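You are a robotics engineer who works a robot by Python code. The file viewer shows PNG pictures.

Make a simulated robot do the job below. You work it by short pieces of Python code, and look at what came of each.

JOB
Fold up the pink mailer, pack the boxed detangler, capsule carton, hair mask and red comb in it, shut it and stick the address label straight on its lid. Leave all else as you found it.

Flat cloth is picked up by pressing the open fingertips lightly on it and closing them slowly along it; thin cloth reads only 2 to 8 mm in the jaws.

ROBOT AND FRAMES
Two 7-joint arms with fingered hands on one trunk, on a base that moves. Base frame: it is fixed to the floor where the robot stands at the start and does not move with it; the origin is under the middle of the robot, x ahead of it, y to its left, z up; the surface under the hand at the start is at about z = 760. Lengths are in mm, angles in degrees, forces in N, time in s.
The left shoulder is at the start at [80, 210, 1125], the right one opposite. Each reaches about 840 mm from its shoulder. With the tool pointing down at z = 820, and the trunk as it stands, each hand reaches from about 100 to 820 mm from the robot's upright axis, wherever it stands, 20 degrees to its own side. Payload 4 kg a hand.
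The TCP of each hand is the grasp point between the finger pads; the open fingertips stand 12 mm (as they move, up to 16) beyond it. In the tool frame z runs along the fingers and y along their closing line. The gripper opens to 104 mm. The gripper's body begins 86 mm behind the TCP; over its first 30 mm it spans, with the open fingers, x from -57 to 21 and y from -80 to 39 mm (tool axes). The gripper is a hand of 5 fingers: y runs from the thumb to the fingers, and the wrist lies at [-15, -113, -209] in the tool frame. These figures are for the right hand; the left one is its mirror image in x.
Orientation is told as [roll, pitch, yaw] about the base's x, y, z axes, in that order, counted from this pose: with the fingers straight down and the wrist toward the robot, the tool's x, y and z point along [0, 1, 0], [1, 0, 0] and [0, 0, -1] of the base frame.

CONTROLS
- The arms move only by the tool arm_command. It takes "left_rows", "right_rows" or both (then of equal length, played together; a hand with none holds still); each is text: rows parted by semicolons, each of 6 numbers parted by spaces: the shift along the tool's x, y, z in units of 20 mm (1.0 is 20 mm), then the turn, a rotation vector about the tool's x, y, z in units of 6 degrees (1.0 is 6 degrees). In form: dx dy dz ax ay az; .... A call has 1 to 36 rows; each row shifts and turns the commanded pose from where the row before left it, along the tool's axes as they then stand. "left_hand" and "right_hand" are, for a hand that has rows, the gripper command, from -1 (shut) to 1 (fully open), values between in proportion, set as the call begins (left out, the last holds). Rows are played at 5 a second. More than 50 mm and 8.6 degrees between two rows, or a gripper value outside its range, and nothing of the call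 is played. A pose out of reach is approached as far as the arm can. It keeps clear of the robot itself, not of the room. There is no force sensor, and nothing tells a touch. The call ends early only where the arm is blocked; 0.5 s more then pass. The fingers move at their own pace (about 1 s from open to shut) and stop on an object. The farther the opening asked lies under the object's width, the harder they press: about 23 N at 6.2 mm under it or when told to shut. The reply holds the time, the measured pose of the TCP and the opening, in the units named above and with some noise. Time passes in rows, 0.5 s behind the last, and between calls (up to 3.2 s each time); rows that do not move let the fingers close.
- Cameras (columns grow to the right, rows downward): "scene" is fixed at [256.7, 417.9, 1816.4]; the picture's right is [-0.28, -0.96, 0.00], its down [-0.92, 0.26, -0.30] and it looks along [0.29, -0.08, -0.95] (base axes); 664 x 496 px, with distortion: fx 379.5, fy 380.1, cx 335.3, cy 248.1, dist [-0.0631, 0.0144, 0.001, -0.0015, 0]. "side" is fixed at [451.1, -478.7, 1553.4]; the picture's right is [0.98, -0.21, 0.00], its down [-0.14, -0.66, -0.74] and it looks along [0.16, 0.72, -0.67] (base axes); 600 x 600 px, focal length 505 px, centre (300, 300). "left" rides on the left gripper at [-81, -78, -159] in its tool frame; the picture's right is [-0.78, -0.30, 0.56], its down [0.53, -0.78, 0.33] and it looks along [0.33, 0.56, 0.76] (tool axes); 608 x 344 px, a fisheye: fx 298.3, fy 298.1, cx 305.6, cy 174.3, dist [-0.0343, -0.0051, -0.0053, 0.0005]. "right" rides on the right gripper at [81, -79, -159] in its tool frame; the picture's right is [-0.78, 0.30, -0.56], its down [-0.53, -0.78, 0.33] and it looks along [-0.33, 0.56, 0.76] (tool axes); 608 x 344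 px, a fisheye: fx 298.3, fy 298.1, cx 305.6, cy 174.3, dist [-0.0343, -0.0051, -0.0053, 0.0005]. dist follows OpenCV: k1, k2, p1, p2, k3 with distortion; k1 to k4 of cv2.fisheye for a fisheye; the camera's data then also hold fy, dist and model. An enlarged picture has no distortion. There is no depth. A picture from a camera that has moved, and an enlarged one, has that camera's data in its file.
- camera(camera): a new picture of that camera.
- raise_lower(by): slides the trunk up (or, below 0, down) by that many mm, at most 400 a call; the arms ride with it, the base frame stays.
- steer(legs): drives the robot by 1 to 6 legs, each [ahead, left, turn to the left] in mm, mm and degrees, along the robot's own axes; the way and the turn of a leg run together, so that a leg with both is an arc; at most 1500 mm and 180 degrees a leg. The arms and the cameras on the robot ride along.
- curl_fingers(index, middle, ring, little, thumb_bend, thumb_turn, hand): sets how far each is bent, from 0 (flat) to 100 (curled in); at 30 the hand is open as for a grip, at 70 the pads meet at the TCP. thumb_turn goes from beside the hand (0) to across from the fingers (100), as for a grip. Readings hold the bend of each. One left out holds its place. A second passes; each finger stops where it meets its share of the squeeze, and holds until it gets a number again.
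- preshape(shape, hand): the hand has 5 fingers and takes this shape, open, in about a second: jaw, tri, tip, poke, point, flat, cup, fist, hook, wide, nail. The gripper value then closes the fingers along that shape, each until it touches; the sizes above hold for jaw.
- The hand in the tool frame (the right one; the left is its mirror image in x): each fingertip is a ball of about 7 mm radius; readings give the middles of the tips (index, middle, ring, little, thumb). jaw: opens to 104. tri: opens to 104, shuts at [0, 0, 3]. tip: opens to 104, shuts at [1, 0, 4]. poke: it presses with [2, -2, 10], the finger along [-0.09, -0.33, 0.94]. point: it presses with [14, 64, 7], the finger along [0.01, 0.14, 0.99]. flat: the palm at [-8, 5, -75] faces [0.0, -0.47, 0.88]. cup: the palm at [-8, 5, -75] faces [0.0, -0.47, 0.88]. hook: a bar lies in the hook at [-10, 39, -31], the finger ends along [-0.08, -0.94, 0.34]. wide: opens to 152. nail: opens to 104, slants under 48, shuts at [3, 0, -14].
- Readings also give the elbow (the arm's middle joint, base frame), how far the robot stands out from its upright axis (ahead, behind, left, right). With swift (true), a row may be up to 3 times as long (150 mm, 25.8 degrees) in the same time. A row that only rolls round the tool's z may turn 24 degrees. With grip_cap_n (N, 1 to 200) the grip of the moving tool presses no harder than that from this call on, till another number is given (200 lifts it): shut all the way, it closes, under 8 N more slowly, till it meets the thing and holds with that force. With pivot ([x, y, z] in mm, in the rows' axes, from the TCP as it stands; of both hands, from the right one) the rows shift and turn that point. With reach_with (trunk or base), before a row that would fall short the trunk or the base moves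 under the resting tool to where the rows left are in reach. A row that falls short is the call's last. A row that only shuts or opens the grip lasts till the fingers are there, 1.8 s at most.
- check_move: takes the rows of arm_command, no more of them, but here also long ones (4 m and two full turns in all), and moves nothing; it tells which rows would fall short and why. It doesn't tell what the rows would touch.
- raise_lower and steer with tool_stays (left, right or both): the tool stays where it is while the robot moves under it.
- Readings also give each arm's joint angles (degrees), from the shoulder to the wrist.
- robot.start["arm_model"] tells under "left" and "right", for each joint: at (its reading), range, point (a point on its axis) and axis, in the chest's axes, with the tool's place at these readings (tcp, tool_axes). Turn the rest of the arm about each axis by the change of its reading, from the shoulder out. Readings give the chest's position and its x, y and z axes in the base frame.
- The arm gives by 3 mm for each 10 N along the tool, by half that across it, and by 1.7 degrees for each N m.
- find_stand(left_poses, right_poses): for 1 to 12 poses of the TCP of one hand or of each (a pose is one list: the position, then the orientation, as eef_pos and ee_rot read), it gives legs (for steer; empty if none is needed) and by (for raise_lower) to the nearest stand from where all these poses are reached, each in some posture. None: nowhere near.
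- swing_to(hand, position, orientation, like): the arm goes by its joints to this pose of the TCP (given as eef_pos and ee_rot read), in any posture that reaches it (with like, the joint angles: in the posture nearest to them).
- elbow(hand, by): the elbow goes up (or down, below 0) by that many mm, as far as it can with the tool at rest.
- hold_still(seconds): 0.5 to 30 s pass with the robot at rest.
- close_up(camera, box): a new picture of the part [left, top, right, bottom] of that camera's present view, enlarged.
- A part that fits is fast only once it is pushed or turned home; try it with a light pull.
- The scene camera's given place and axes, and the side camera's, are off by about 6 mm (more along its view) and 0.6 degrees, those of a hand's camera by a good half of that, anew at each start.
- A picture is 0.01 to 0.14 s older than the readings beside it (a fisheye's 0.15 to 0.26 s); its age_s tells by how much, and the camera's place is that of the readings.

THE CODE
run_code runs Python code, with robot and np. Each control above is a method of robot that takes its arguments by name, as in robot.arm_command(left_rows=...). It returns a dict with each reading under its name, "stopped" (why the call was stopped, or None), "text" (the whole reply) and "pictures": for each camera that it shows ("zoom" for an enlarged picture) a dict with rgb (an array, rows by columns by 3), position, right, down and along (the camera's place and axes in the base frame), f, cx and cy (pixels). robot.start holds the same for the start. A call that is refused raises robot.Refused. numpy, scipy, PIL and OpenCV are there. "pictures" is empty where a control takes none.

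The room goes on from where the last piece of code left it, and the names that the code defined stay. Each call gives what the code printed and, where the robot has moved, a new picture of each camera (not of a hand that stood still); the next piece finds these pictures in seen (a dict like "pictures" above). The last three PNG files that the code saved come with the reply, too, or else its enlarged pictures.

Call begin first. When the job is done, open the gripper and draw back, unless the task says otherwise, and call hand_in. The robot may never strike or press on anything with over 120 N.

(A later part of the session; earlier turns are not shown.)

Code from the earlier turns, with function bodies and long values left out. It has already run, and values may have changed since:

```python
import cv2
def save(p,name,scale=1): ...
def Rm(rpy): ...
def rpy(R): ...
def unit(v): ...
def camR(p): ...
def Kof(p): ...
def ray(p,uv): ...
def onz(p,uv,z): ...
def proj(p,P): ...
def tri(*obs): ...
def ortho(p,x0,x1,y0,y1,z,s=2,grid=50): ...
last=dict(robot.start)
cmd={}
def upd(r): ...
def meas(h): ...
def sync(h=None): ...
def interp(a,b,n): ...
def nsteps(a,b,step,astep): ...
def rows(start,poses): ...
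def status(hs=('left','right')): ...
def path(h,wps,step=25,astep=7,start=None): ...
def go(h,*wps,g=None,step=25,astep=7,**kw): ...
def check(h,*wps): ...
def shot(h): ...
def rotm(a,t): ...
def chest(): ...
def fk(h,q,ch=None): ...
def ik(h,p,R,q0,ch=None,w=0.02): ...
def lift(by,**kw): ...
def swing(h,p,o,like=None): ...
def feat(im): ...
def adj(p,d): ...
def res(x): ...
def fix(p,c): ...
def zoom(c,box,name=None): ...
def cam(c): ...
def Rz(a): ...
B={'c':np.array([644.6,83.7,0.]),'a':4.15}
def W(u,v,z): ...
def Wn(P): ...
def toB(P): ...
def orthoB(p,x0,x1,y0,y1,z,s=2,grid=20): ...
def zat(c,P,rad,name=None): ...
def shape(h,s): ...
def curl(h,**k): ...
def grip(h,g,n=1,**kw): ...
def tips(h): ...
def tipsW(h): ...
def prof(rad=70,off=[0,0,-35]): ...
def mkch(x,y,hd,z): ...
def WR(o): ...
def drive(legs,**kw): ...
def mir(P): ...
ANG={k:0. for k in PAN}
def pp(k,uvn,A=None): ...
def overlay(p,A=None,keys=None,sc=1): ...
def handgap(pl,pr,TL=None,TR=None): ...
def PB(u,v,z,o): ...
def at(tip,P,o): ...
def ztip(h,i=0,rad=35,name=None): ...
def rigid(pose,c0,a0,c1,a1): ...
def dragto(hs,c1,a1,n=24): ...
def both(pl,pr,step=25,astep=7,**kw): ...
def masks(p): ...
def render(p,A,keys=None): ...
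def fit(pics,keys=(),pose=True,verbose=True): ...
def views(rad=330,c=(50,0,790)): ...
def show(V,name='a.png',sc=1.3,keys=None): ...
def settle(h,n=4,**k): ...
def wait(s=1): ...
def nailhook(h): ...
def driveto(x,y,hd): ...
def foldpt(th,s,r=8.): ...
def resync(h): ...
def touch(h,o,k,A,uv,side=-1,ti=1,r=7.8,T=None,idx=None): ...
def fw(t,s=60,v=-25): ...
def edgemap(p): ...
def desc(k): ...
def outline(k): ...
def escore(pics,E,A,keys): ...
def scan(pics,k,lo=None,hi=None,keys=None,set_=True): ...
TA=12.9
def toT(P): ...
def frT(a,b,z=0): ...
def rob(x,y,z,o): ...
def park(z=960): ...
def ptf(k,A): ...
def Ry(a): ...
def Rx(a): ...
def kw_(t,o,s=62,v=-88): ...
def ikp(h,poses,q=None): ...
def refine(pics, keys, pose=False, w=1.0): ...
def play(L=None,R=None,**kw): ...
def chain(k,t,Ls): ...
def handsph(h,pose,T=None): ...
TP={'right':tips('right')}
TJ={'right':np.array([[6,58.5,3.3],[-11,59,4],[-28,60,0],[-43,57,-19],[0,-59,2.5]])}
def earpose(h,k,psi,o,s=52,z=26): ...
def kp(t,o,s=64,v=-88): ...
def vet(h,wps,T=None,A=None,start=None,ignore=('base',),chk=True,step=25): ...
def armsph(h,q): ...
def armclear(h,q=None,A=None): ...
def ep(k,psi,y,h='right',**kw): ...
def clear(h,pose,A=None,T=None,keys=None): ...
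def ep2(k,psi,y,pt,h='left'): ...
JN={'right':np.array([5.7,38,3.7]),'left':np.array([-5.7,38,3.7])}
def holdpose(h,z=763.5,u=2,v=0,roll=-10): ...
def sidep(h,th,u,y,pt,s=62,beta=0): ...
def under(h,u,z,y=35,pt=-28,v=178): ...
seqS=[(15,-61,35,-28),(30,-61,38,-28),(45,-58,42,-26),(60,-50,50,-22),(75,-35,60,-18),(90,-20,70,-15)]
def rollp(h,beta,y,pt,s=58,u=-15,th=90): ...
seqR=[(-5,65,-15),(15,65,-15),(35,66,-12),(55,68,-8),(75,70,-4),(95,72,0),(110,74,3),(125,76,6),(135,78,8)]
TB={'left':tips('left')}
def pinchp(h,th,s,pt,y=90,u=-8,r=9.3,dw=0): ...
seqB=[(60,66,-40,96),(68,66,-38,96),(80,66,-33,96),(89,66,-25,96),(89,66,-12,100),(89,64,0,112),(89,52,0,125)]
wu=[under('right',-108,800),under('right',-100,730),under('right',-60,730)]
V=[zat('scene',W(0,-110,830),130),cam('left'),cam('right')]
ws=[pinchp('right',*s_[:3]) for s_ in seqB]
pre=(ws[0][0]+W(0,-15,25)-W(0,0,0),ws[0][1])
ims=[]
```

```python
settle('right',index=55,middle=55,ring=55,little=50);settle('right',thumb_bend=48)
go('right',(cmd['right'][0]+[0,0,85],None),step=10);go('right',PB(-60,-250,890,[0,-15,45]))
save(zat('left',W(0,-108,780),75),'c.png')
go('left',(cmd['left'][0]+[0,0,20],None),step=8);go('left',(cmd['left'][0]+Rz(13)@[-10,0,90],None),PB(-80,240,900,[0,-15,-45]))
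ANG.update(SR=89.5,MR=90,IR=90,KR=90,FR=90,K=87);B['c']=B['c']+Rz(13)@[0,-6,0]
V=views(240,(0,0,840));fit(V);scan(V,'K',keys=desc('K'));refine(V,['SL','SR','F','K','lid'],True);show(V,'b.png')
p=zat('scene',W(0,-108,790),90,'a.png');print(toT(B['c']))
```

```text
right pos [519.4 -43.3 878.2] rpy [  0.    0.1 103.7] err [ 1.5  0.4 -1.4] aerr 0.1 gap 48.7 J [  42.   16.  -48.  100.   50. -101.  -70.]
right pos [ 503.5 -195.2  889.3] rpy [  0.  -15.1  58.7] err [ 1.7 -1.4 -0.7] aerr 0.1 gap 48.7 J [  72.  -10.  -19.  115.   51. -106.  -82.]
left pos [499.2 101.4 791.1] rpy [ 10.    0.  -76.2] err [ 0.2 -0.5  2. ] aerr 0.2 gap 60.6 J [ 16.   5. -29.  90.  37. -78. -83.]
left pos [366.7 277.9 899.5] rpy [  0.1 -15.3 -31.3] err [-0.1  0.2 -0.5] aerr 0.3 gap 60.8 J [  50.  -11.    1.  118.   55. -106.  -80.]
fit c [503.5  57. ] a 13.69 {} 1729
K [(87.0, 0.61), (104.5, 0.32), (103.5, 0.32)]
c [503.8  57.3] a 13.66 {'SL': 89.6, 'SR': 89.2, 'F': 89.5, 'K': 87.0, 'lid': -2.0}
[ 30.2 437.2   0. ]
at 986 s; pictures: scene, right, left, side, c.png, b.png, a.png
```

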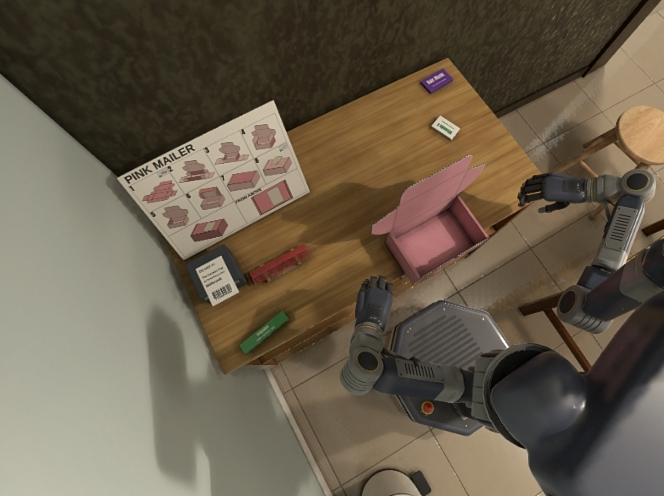

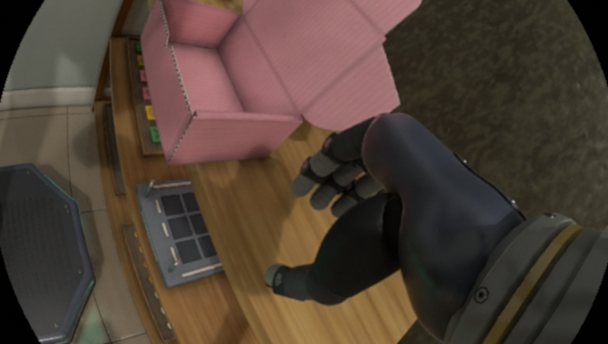

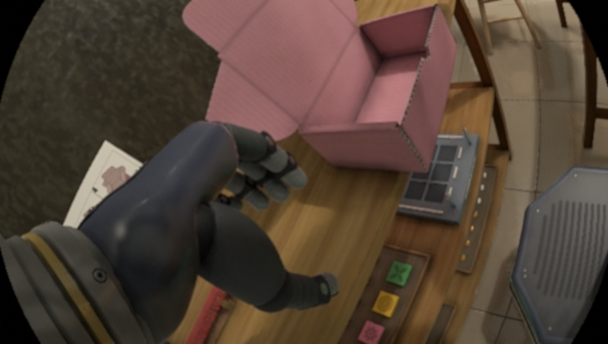

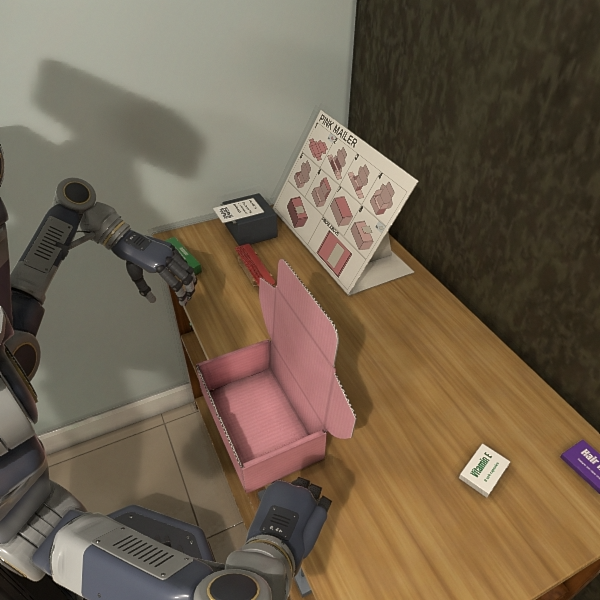

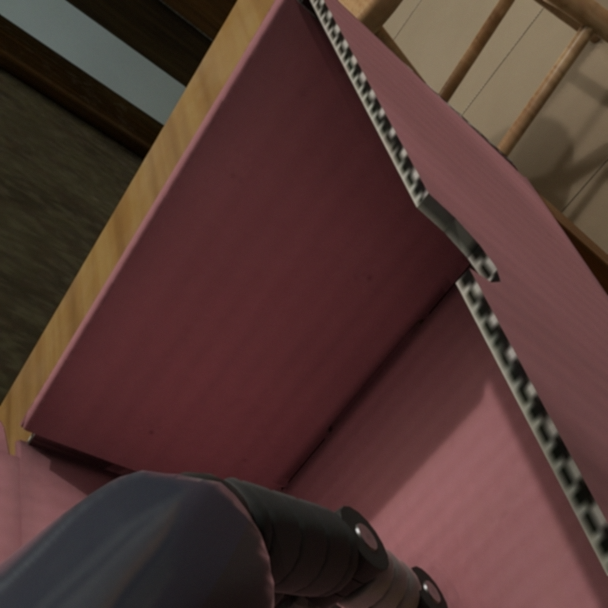

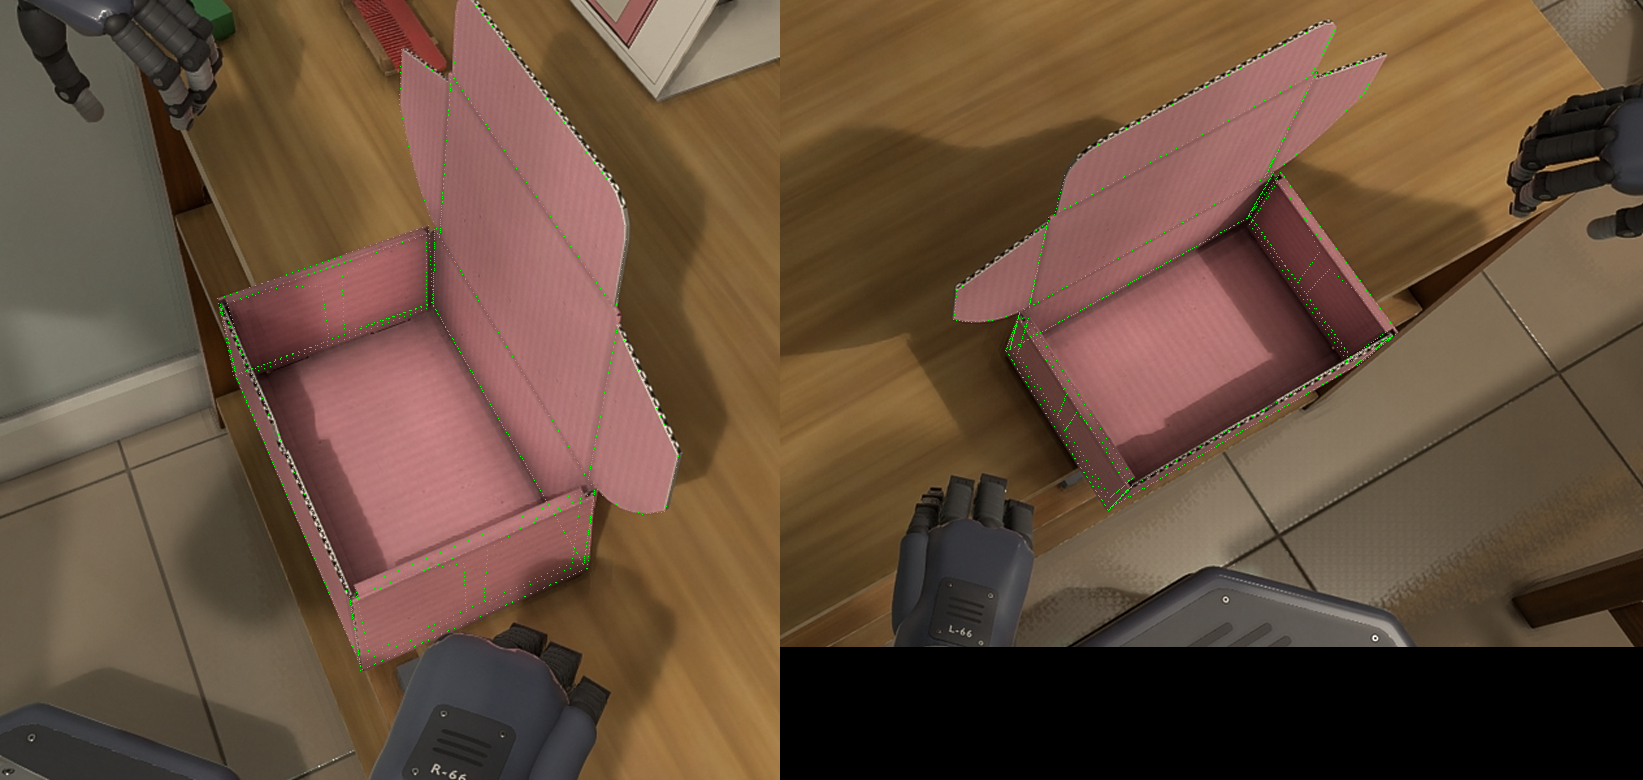

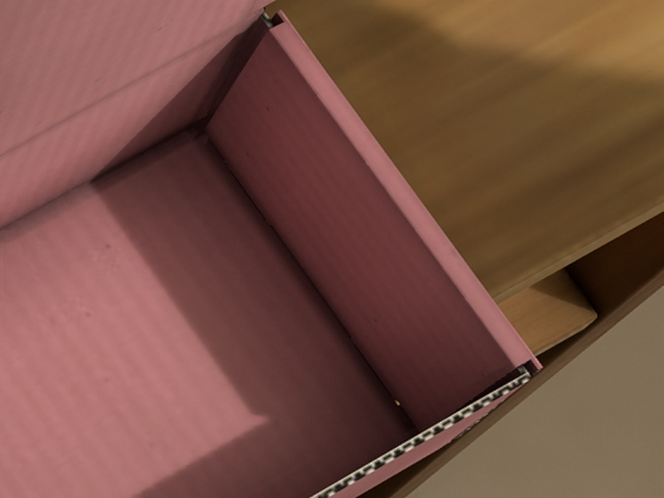

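```python
shape('left','point');shape('right','point');wait(1)
def pb(h,u,z=776,v=80,y=50): sg=1 if h=='left' else -1;return at(TP[h][0],(u,sg*v,z),[0,-20,-sg*y])
wl=[pb('left',-110,860,150),pb('left',-100),];wr=[pb('right',-110,860,150),pb('right',-100)]
vet('left',wl);vet('right',wr);print(handgap(wl[-1],wr[-1]))
both(wl[0],wr[0]);both(wl[1],wr[1],step=15);both(pb('left',-81),pb('right',-81),step=4)
dragto(['left','right'],frT(112,430)[:2],TA,22)
both(pb('left',-110,790),pb('right',-110,790),step=10);both(pb('left',-130,900,200),pb('right',-130,900,200))
V=views(240,(0,0,840));fit(V);refine(V,['F','K','lid'],True);show(V,'b.png');print(toT(B['c']))
```

```text
left 9 rows {'table': (8.5, 8, None)} hands 296
every row is in reach
right 9 rows {'table': (9.3, 8, None)} hands 297
every row is in reach
146.8500882957025
left pos [322.8 222.7 837.5] rpy [  0.  -20.1 -36.2] err [ 0.2 -0.5 -0.8] aerr 0.2 gap 95.9 J [ 18. -30.  25. 112.  70. -89. -96.]
right pos [ 419.3 -173.3  840.4] rpy [ -0.1 -19.9  63.4] err [0.3 0.  2.1] aerr 0.3 gap 95.7 J [  72.  -25.   -4.  113.   51. -111. -108.]
left pos [348.9 155.8 753.2] rpy [  0.  -20.  -36.3] err [ 0.1 -1.8 -1.1] aerr 0.0 gap 95.9 J [  19.  -33.    8.   99.   67.  -67. -105.]
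right pos [ 412.6 -101.8  755.3] rpy [ -0.1 -19.7  63.7] err [0.5 1.1 1. ] aerr 0.3 gap 95.7 J [  66.  -34.   -8.  100.   48.  -90. -118.]
left pos [367.4 162.9 755. ] rpy [ -0.1 -20.  -36.3] err [0.1 0.8 0.7] aerr 0.1 gap 95.9 J [  19.  -30.    6.   98.   66.  -67. -102.]
right pos [430.5 -97.1 754.9] rpy [  0.  -19.7  63.5] err [-0.1  1.3  0.6] aerr 0.3 gap 95.7 J [  66.  -32.  -12.   99.   48.  -87. -115.]
left pos [452.5 173.1 754.6] rpy [  0.  -20.  -36.6] err [ 2.5 -2.   0.3] aerr 0.5 gap 95.9 J [ 16. -16.   1.  91.  60. -64. -91.]
right pos [511.5 -85.2 756.2] rpy [  0.  -19.9  62.9] err [1.6 1.  1.9] aerr 0.1 gap 0.1 J [  67.  -20.  -28.   92.   49.  -79. -102.]
left pos [422.1 167.3 766.6] rpy [  0.1 -20.  -36.6] err [ 0.3 -1.3 -1.7] aerr 0.5 gap 95.9 J [ 17. -21.   2.  97.  61. -65. -92.]
right pos [482.5 -90.  769.1] rpy [  0.  -19.9  62.8] err [0.9 2.7 0.8] aerr 0.1 gap 0.1 J [  66.  -25.  -22.   98.   48.  -84. -104.]
left pos [377.2 277.5 878.2] rpy [  0.  -20.  -36.6] err [ 1.7 -3.6 -0.1] aerr 0.5 gap 95.9 J [  22.  -10.   26.  109.   63. -102.  -86.]
right pos [ 492.1 -214.3  880.9] rpy [  0.1 -19.9  62.8] err [ 3.2 -0.2  2.6] aerr 0.2 gap 0.1 J [  71.   -7.  -12.  108.   57. -112.  -90.]
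fit c [587.2  73.1] a 12.84 {} 1296
c [587.2  73.1] a 12.84 {'F': 89.1, 'K': 87.3, 'lid': -2.5}
[115.  433.9   0. ]
at 1004 s; pictures: scene, right, left, side, b.png
```

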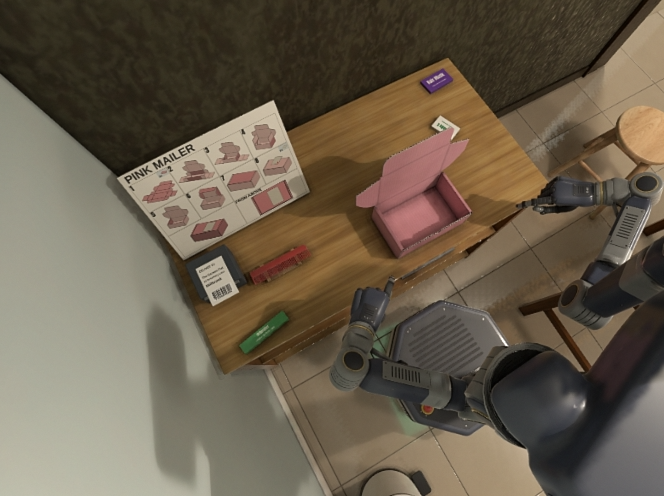

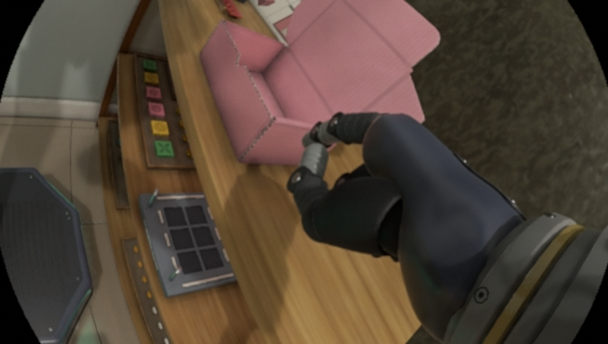

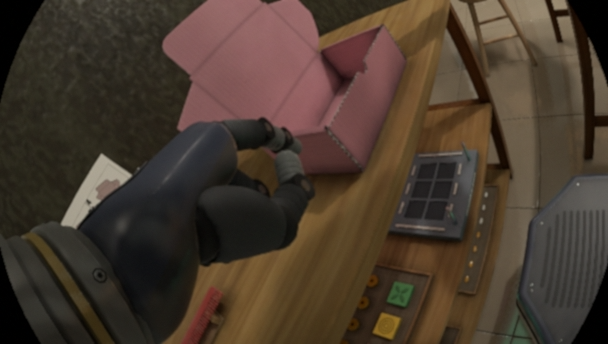

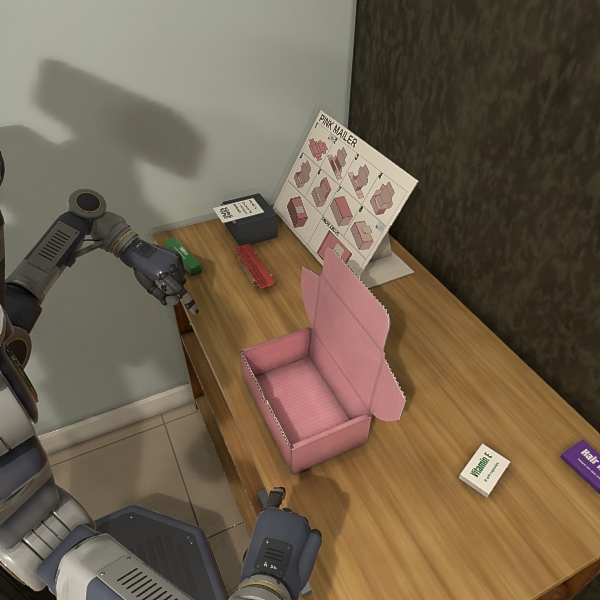

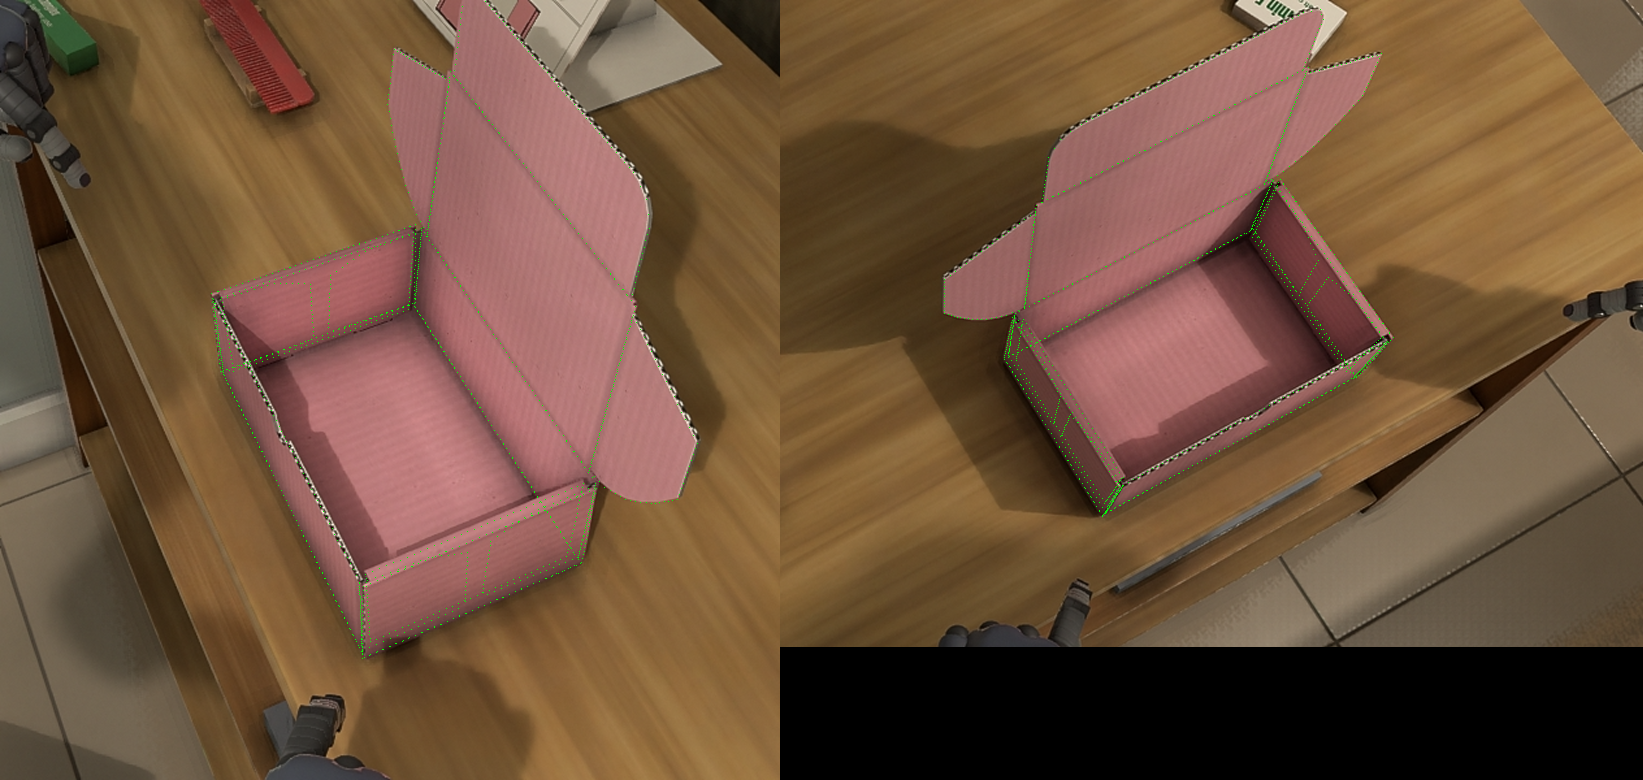

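```python
shape('left','jaw');grip('left',1)
swing('left',[400,470,930],[0,-5,25],like=[30,10,10,100,30,-85,-40])
pl=cam('left')
pa=zat('scene',[405,600,775],100,'a.png');pb_=zat('side',[405,600,775],100,'b.png');pc=zat('left',[405,600,775],110,'c.png')
```

```text
left pos [399.5 471.4 929.1] rpy [-0.1 -5.  24.9] err [-0.5  1.4 -0.9] aerr 0.1 gap 96.3 J [ 38.   8.  12. 113.  24. -87. -33.]
at 1008 s; pictures: scene, left, side, a.png, b.png, c.png
```

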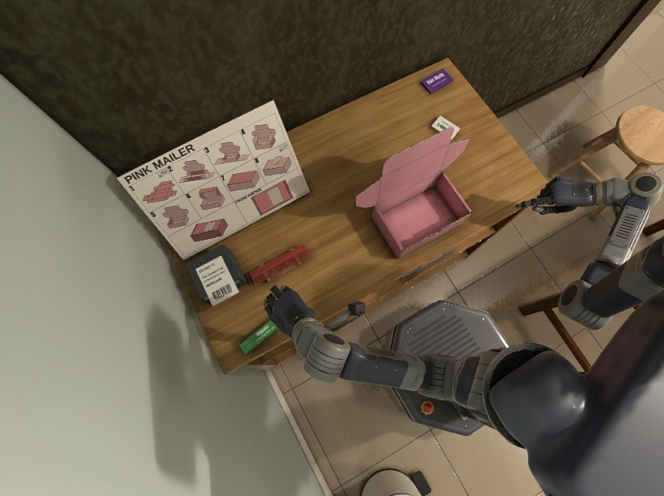

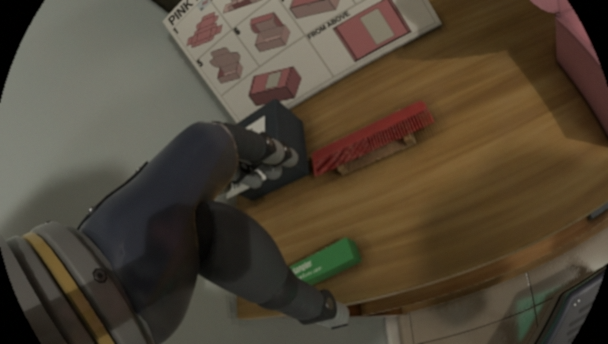

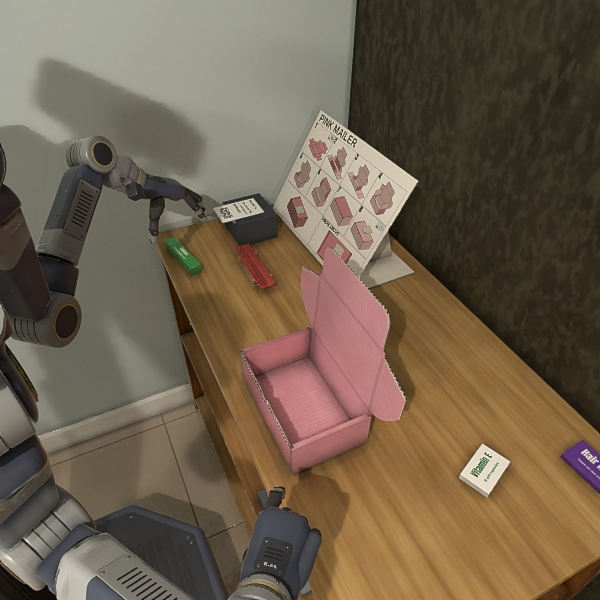

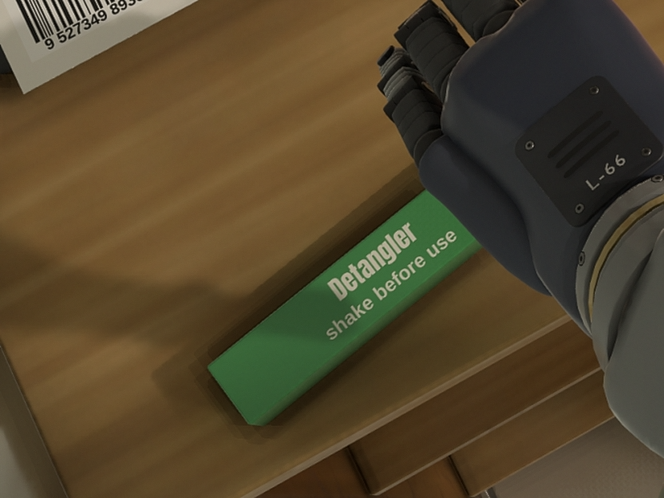

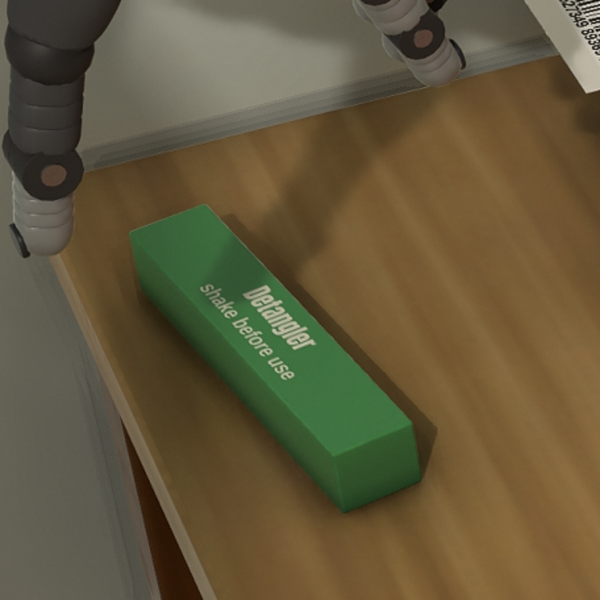

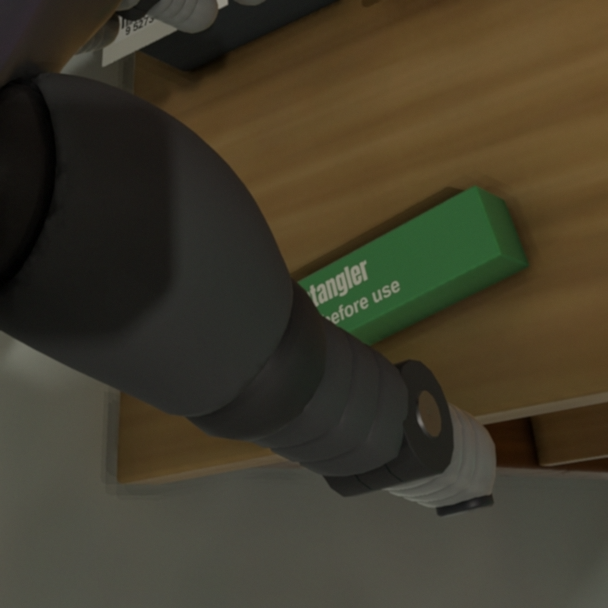

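```python
print(tri((pa,(207,368)),(pb_,(207,204))),tri((pa,(247,425)),(pb_,(130,232))))
print(tri((pb_,(412,421)),(pc,(475,186))),tri((pb_,(335,456)),(pc,(503,254))),tri((pb_,(345,513)),(pc,(529,265))))
print(onz(pb_,[[345,513],[421,481]],760),onz(pb_,[[207,204],[130,232],[335,456],[412,421]],785))
pa=zat('scene',[560,500,790],110,'a.png');pb_=zat('side',[560,500,790],110,'b.png');pc=zat('left',[560,500,790],110,'c.png')
```

```text
(array([376.1, 656.7, 779.1]), [1.1, 1.1]) (array([351. , 646.3, 779. ]), [0.8, 0.8])
(array([433.8, 524.6, 779.3]), [1.4, 1.4]) (array([409.1, 512.3, 779.3]), [1.6, 1.6]) (array([409.1, 513.3, 755.8]), [1.4, 1.4])
[[410.6 509.  760. ]
 [434.9 519.8 760. ]] [[377.8 648.6 785. ]
 [352.5 637.9 785. ]
 [410.8 506.2 785. ]
 [435.2 518.5 785. ]]
at 1011 s; pictures: a.png, b.png, c.png
```

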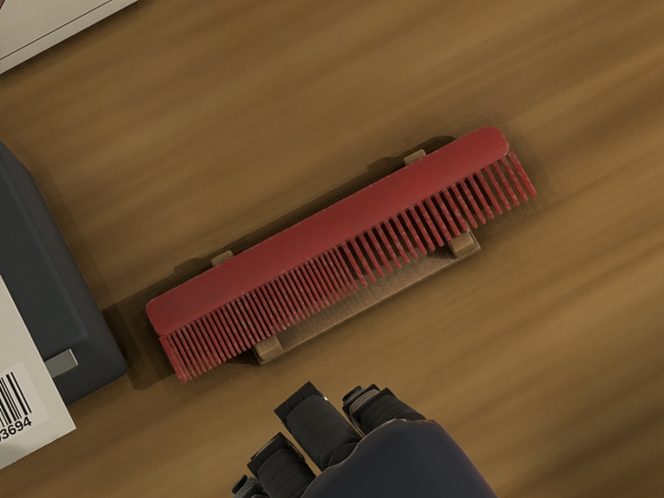

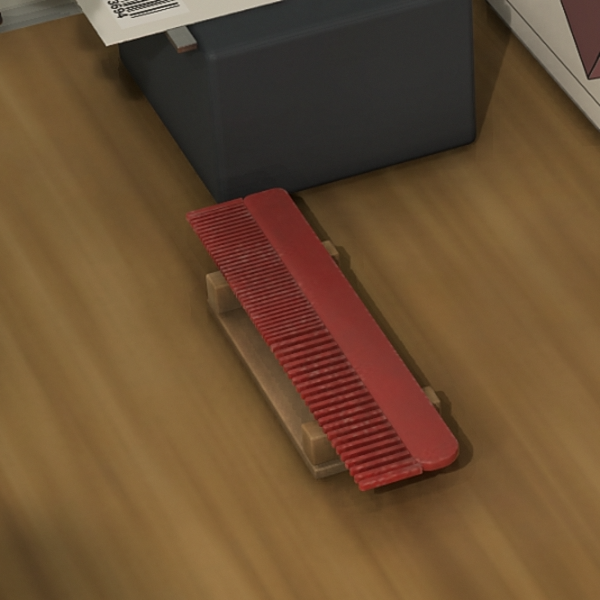

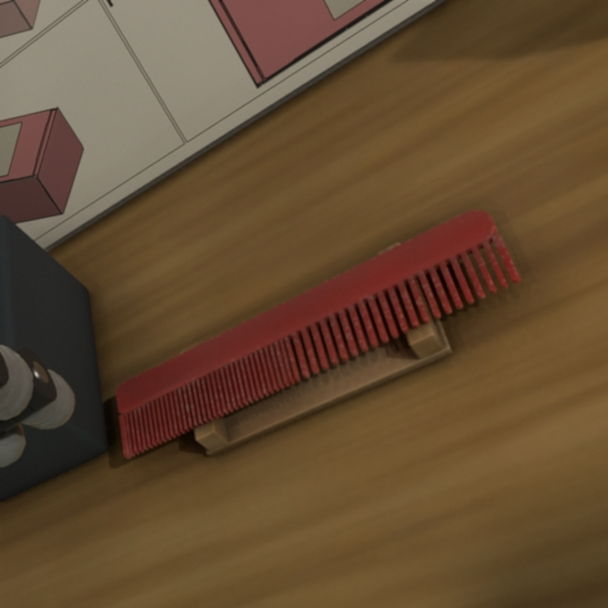

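```python
print(status())
ps=cam('scene'); pd=cam('side')
save(ps,'scene.png',2); save(pd,'side.png',2)
import inspect
```

```text
left pos [399.5 471.4 929.1] rpy [-0.1 -5.  24.9] err [-0.5  1.4 -0.9] aerr 0.1 gap 96.3 J [ 38.   8.  12. 113.  24. -87. -33.]
right pos [ 490.9 -214.3  880.5] rpy [  0.1 -19.9  62.8] err [ 2.  -0.2  2.2] aerr 0.2 gap 0.1 J [  71.   -7.  -12.  108.   57. -112.  -90.]
None
at 1013 s; pictures: scene.png, side.png
```

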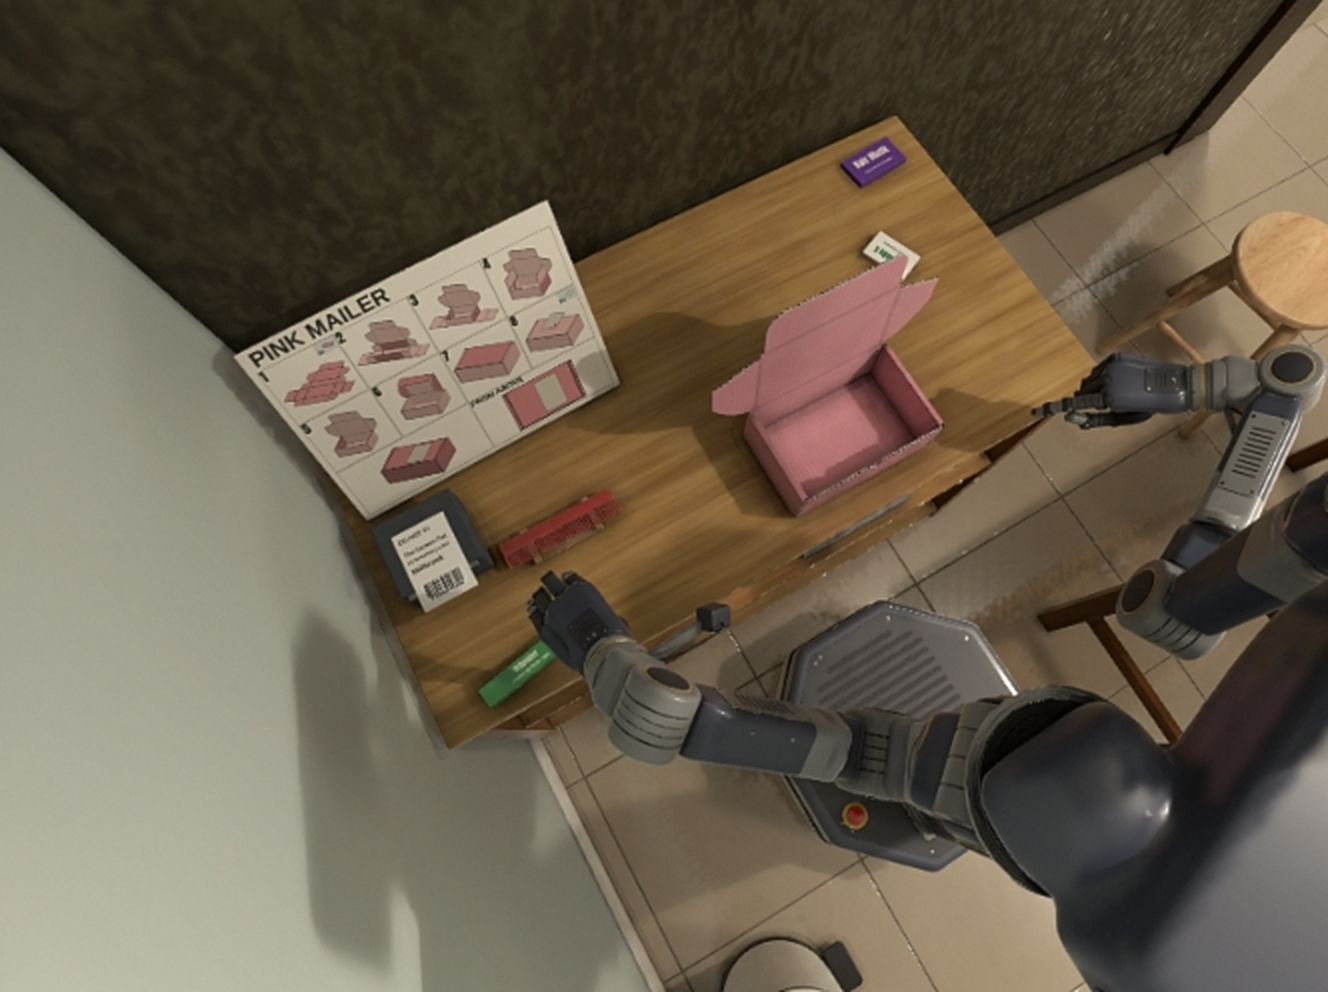

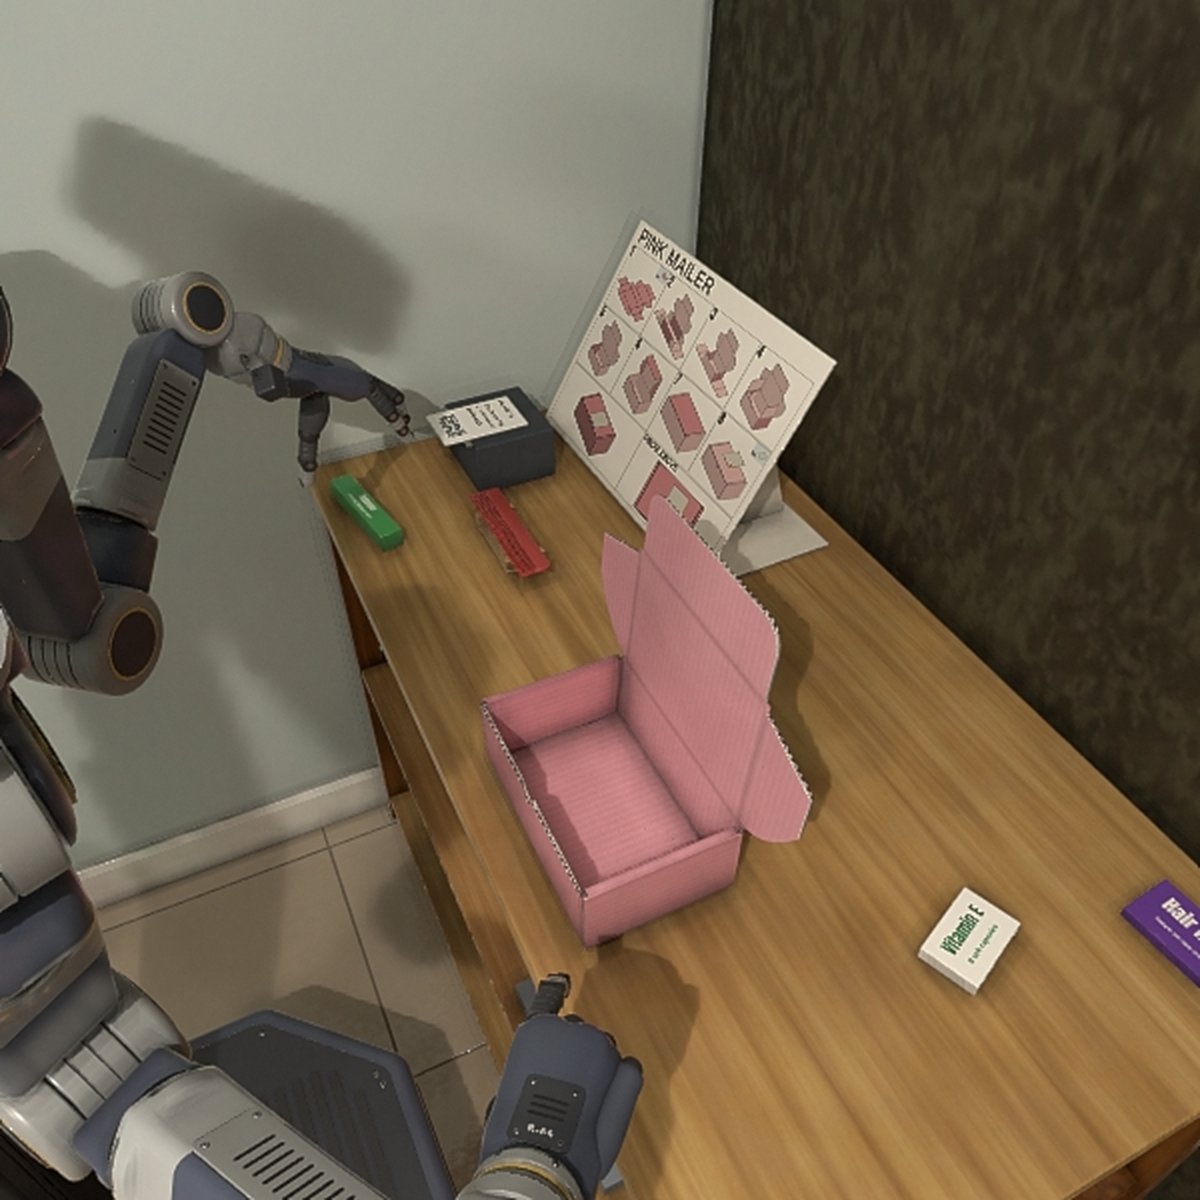

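```python
print(TJ,JN,TP); print(ANG)
z1=zoom('scene',[190,140,320,240],'z1.png')
z2=zoom('side',[270,130,420,290],'z2.png')
```

```text
{'right': array([[  6. ,  58.5,   3.3],
       [-11. ,  59. ,   4. ],
       [-28. ,  60. ,   0. ],
       [-43. ,  57. , -19. ],
       [  0. , -59. ,   2.5]]), 'left': array([[ -6. ,  58.5,   3.3],
       [ 11. ,  59. ,   4. ],
       [ 28. ,  60. ,   0. ],
       [ 43. ,  57. , -19. ],
       [ -0. , -59. ,   2.5]])} {'right': array([ 5.7, 38. ,  3.7]), 'left': array([-5.7, 38. ,  3.7])} {'right': array([[ 14.1,  62.6,  -0.3],
       [ -9.8,  -6.7, -57.2],
       [-25.3, -10.2, -61.5],
       [-36.7,  -9.9, -66.8],
       [ 17.8,  30.8, -27.3]]), 'left': array([[-14.1,  62.6,  -0.3],
       [  9.8,  -6.7, -57.2],
       [ 25.3, -10.2, -61.5],
       [ 36.7,  -9.9, -66.8],
       [-17.8,  30.8, -27.3]])}
{'base': 0.0, 'F': np.float64(89.10999999999999), 'K': np.float64(87.35), 'lid': np.float64(-2.5199999999999996), 'T': np.float64(1.4800000000000009), 'FL': 90, 'KL': 90, 'SL': np.float64(89.63), 'ML': 90, 'IL': 90, 'WL': np.float64(2.03), 'FR': 90, 'KR': 90, 'SR': np.float64(89.15), 'MR': 90, 'IR': 90, 'WR': np.float64(0.35), 'pz': 0, 'pp': 0, 'pr': 0}
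at 1015 s; pictures: z1.png, z2.png
```

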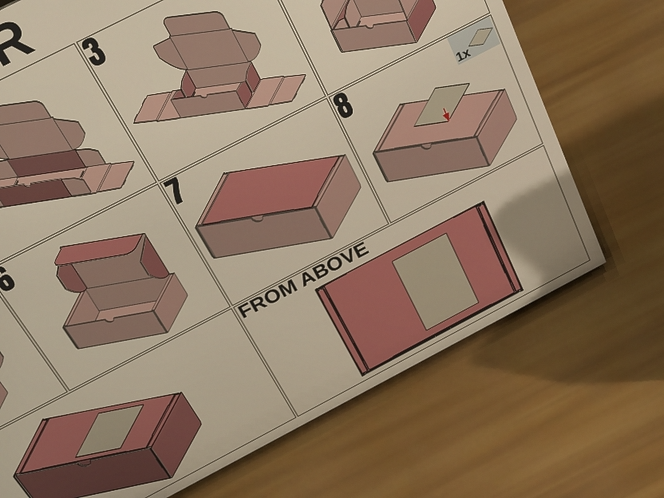

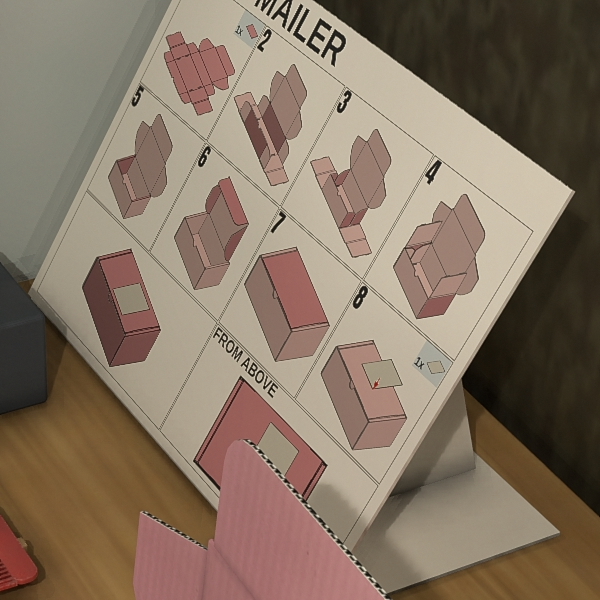

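```python
DT=np.array([392.5,584,775.])
wps=[((392.5,584,900),(0,0,23.5)),((392.5,584,830),(0,0,23.5))]
ikp('left',[(np.array(p,float),Rm(o)) for p,o in wps+[(DT,(0,0,23.5))]])
vet('left',wps)
go('left',*wps,g=0.25)
print(last['left_elbow'] if 'left_elbow' in last else [k for k in last])
p=cam('left'); save(p,'l.png',2)
z=zat('side',(392,584,790),130,'z1.png')
z=zat('scene',(392,584,790),130,'z2.png')
print(tipsW('left'))
```

```text
[ 47.  27.  13.  86.  22. -87. -46.] 0.0
   [ 46.  22.  13.  77.  24. -75. -52.] 0.0
   [ 47.  21.  13.  69.  25. -66. -56.] 0.0
left 8 rows {'table': (58.5, 7, None)} hands 552
every row is in reach
left pos [391.2 585.1 829.1] rpy [-0.3 -0.1 23.3] err [-1.3  1.1 -0.9] aerr 0.4 gap 64.3 J [ 48.  22.  11.  78.  25. -76. -51.]
[198.0, 272.9, 970.9]
[[429.7 595.3 824.9]
 [424.2 610.7 824.9]
 [416.6 627.1 828.8]
 [412.9 641.2 840.3]
 [354.8 569.6 825.9]]
at 1020 s; pictures: scene, left, side, l.png, z1.png, z2.png
```

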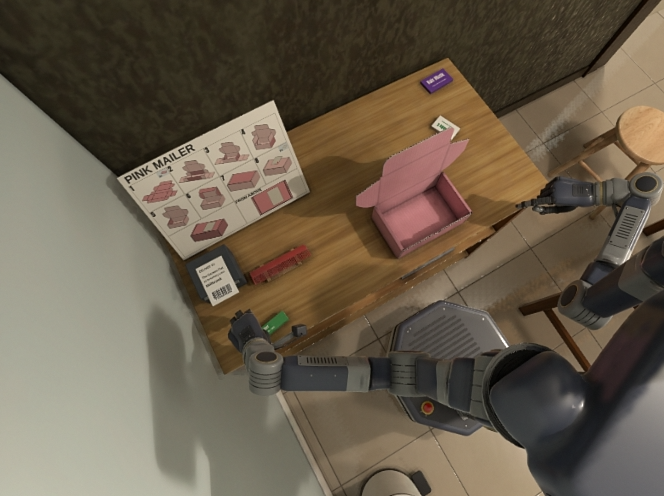

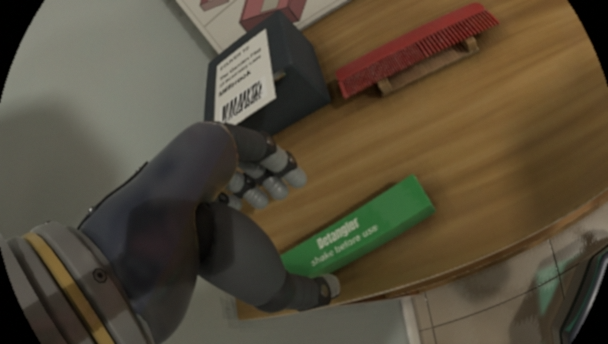

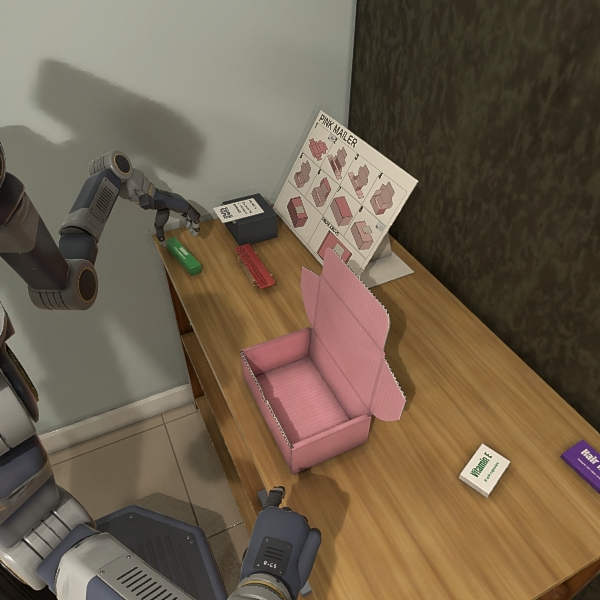

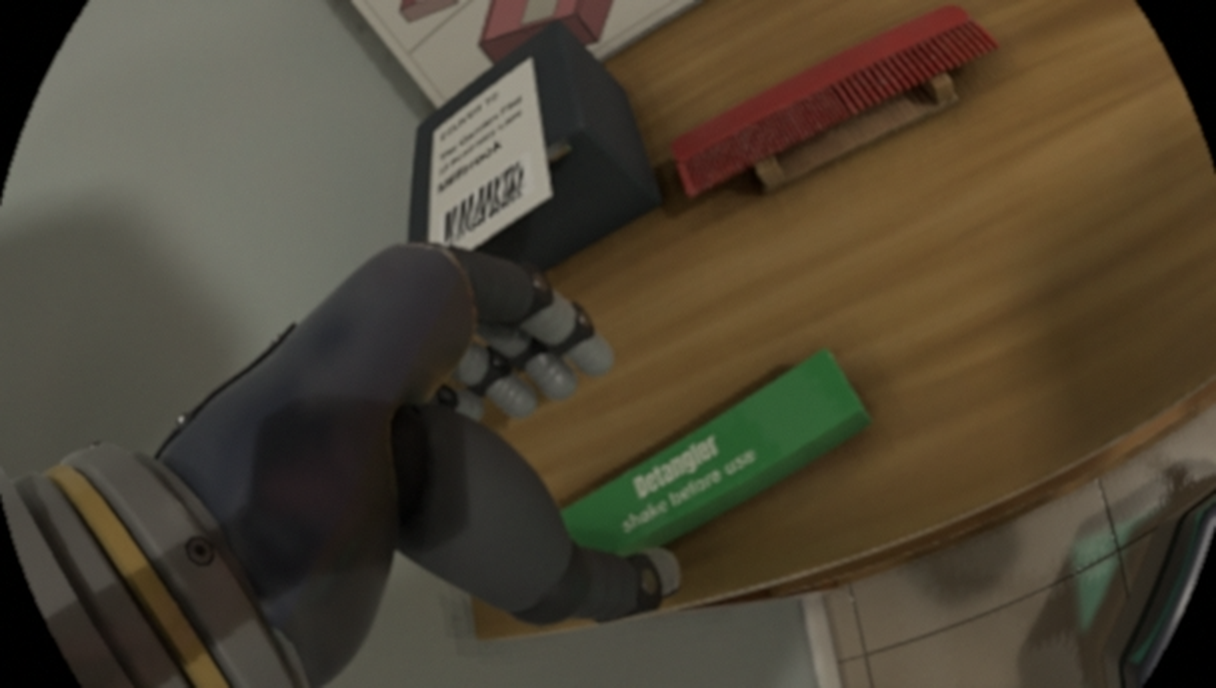

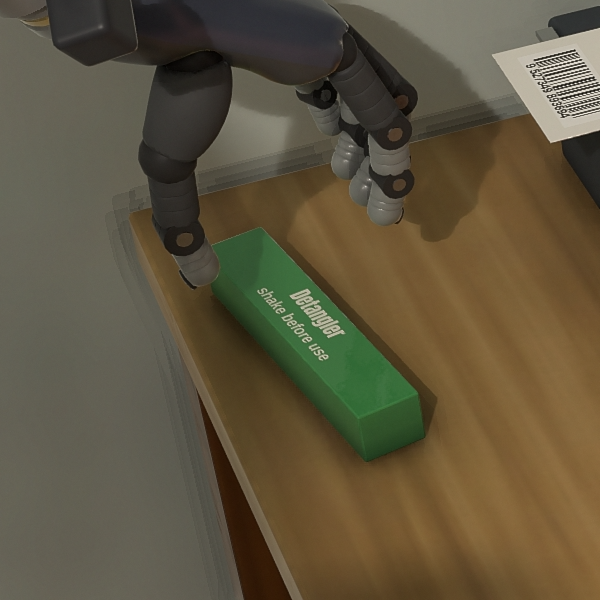

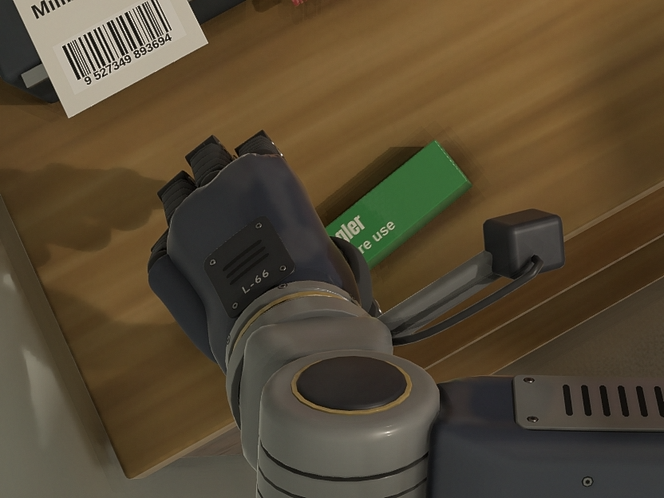

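```python
print(onz(p,[(413,174.5),(433,208)],785))
labL1=zoom('left',[180,0,340,140],'z1.png')
go('left',((392.5,582,800),None),((392.5,582,776),None,10))
grip('left',-1,n=1,grip_cap_n=12); grip('left',-1,n=3)
status(['left']); print(tips('left'))
go('left',((392.5,582,800),None,8))
z=zat('side',(392,584,800),110,'z2.png')
```

```text
[[432.9 520.7 785. ]
 [405.8 508.6 785. ]]
left pos [393.2 583.1 774.3] rpy [-0.2 -0.1 23.3] err [ 0.7  1.1 -1.7] aerr 0.3 gap 64.3 J [ 48.  20.  11.  70.  26. -67. -56.]
left pos [392.8 583.  774.1] rpy [-0.3 -0.1 23.3] err [ 0.3  1.  -1.9] aerr 0.4 gap 22.6 J [ 48.  20.  11.  70.  26. -67. -56.]
[[ -6.2  17.4   3.8]
 [ 11.4  16.2   3. ]
 [ 28.6  14.9   0.3]
 [ 41.9  13.2 -12.4]
 [ -0.5 -21.8   3.1]]
left pos [392.5 582.2 799.2] rpy [-0.2 -0.1 23.3] err [ 0.   0.2 -0.8] aerr 0.3 gap 22.3 J [ 48.  21.  11.  74.  25. -71. -54.]
at 1025 s; pictures: scene, left, side, z1.png, z2.png
```

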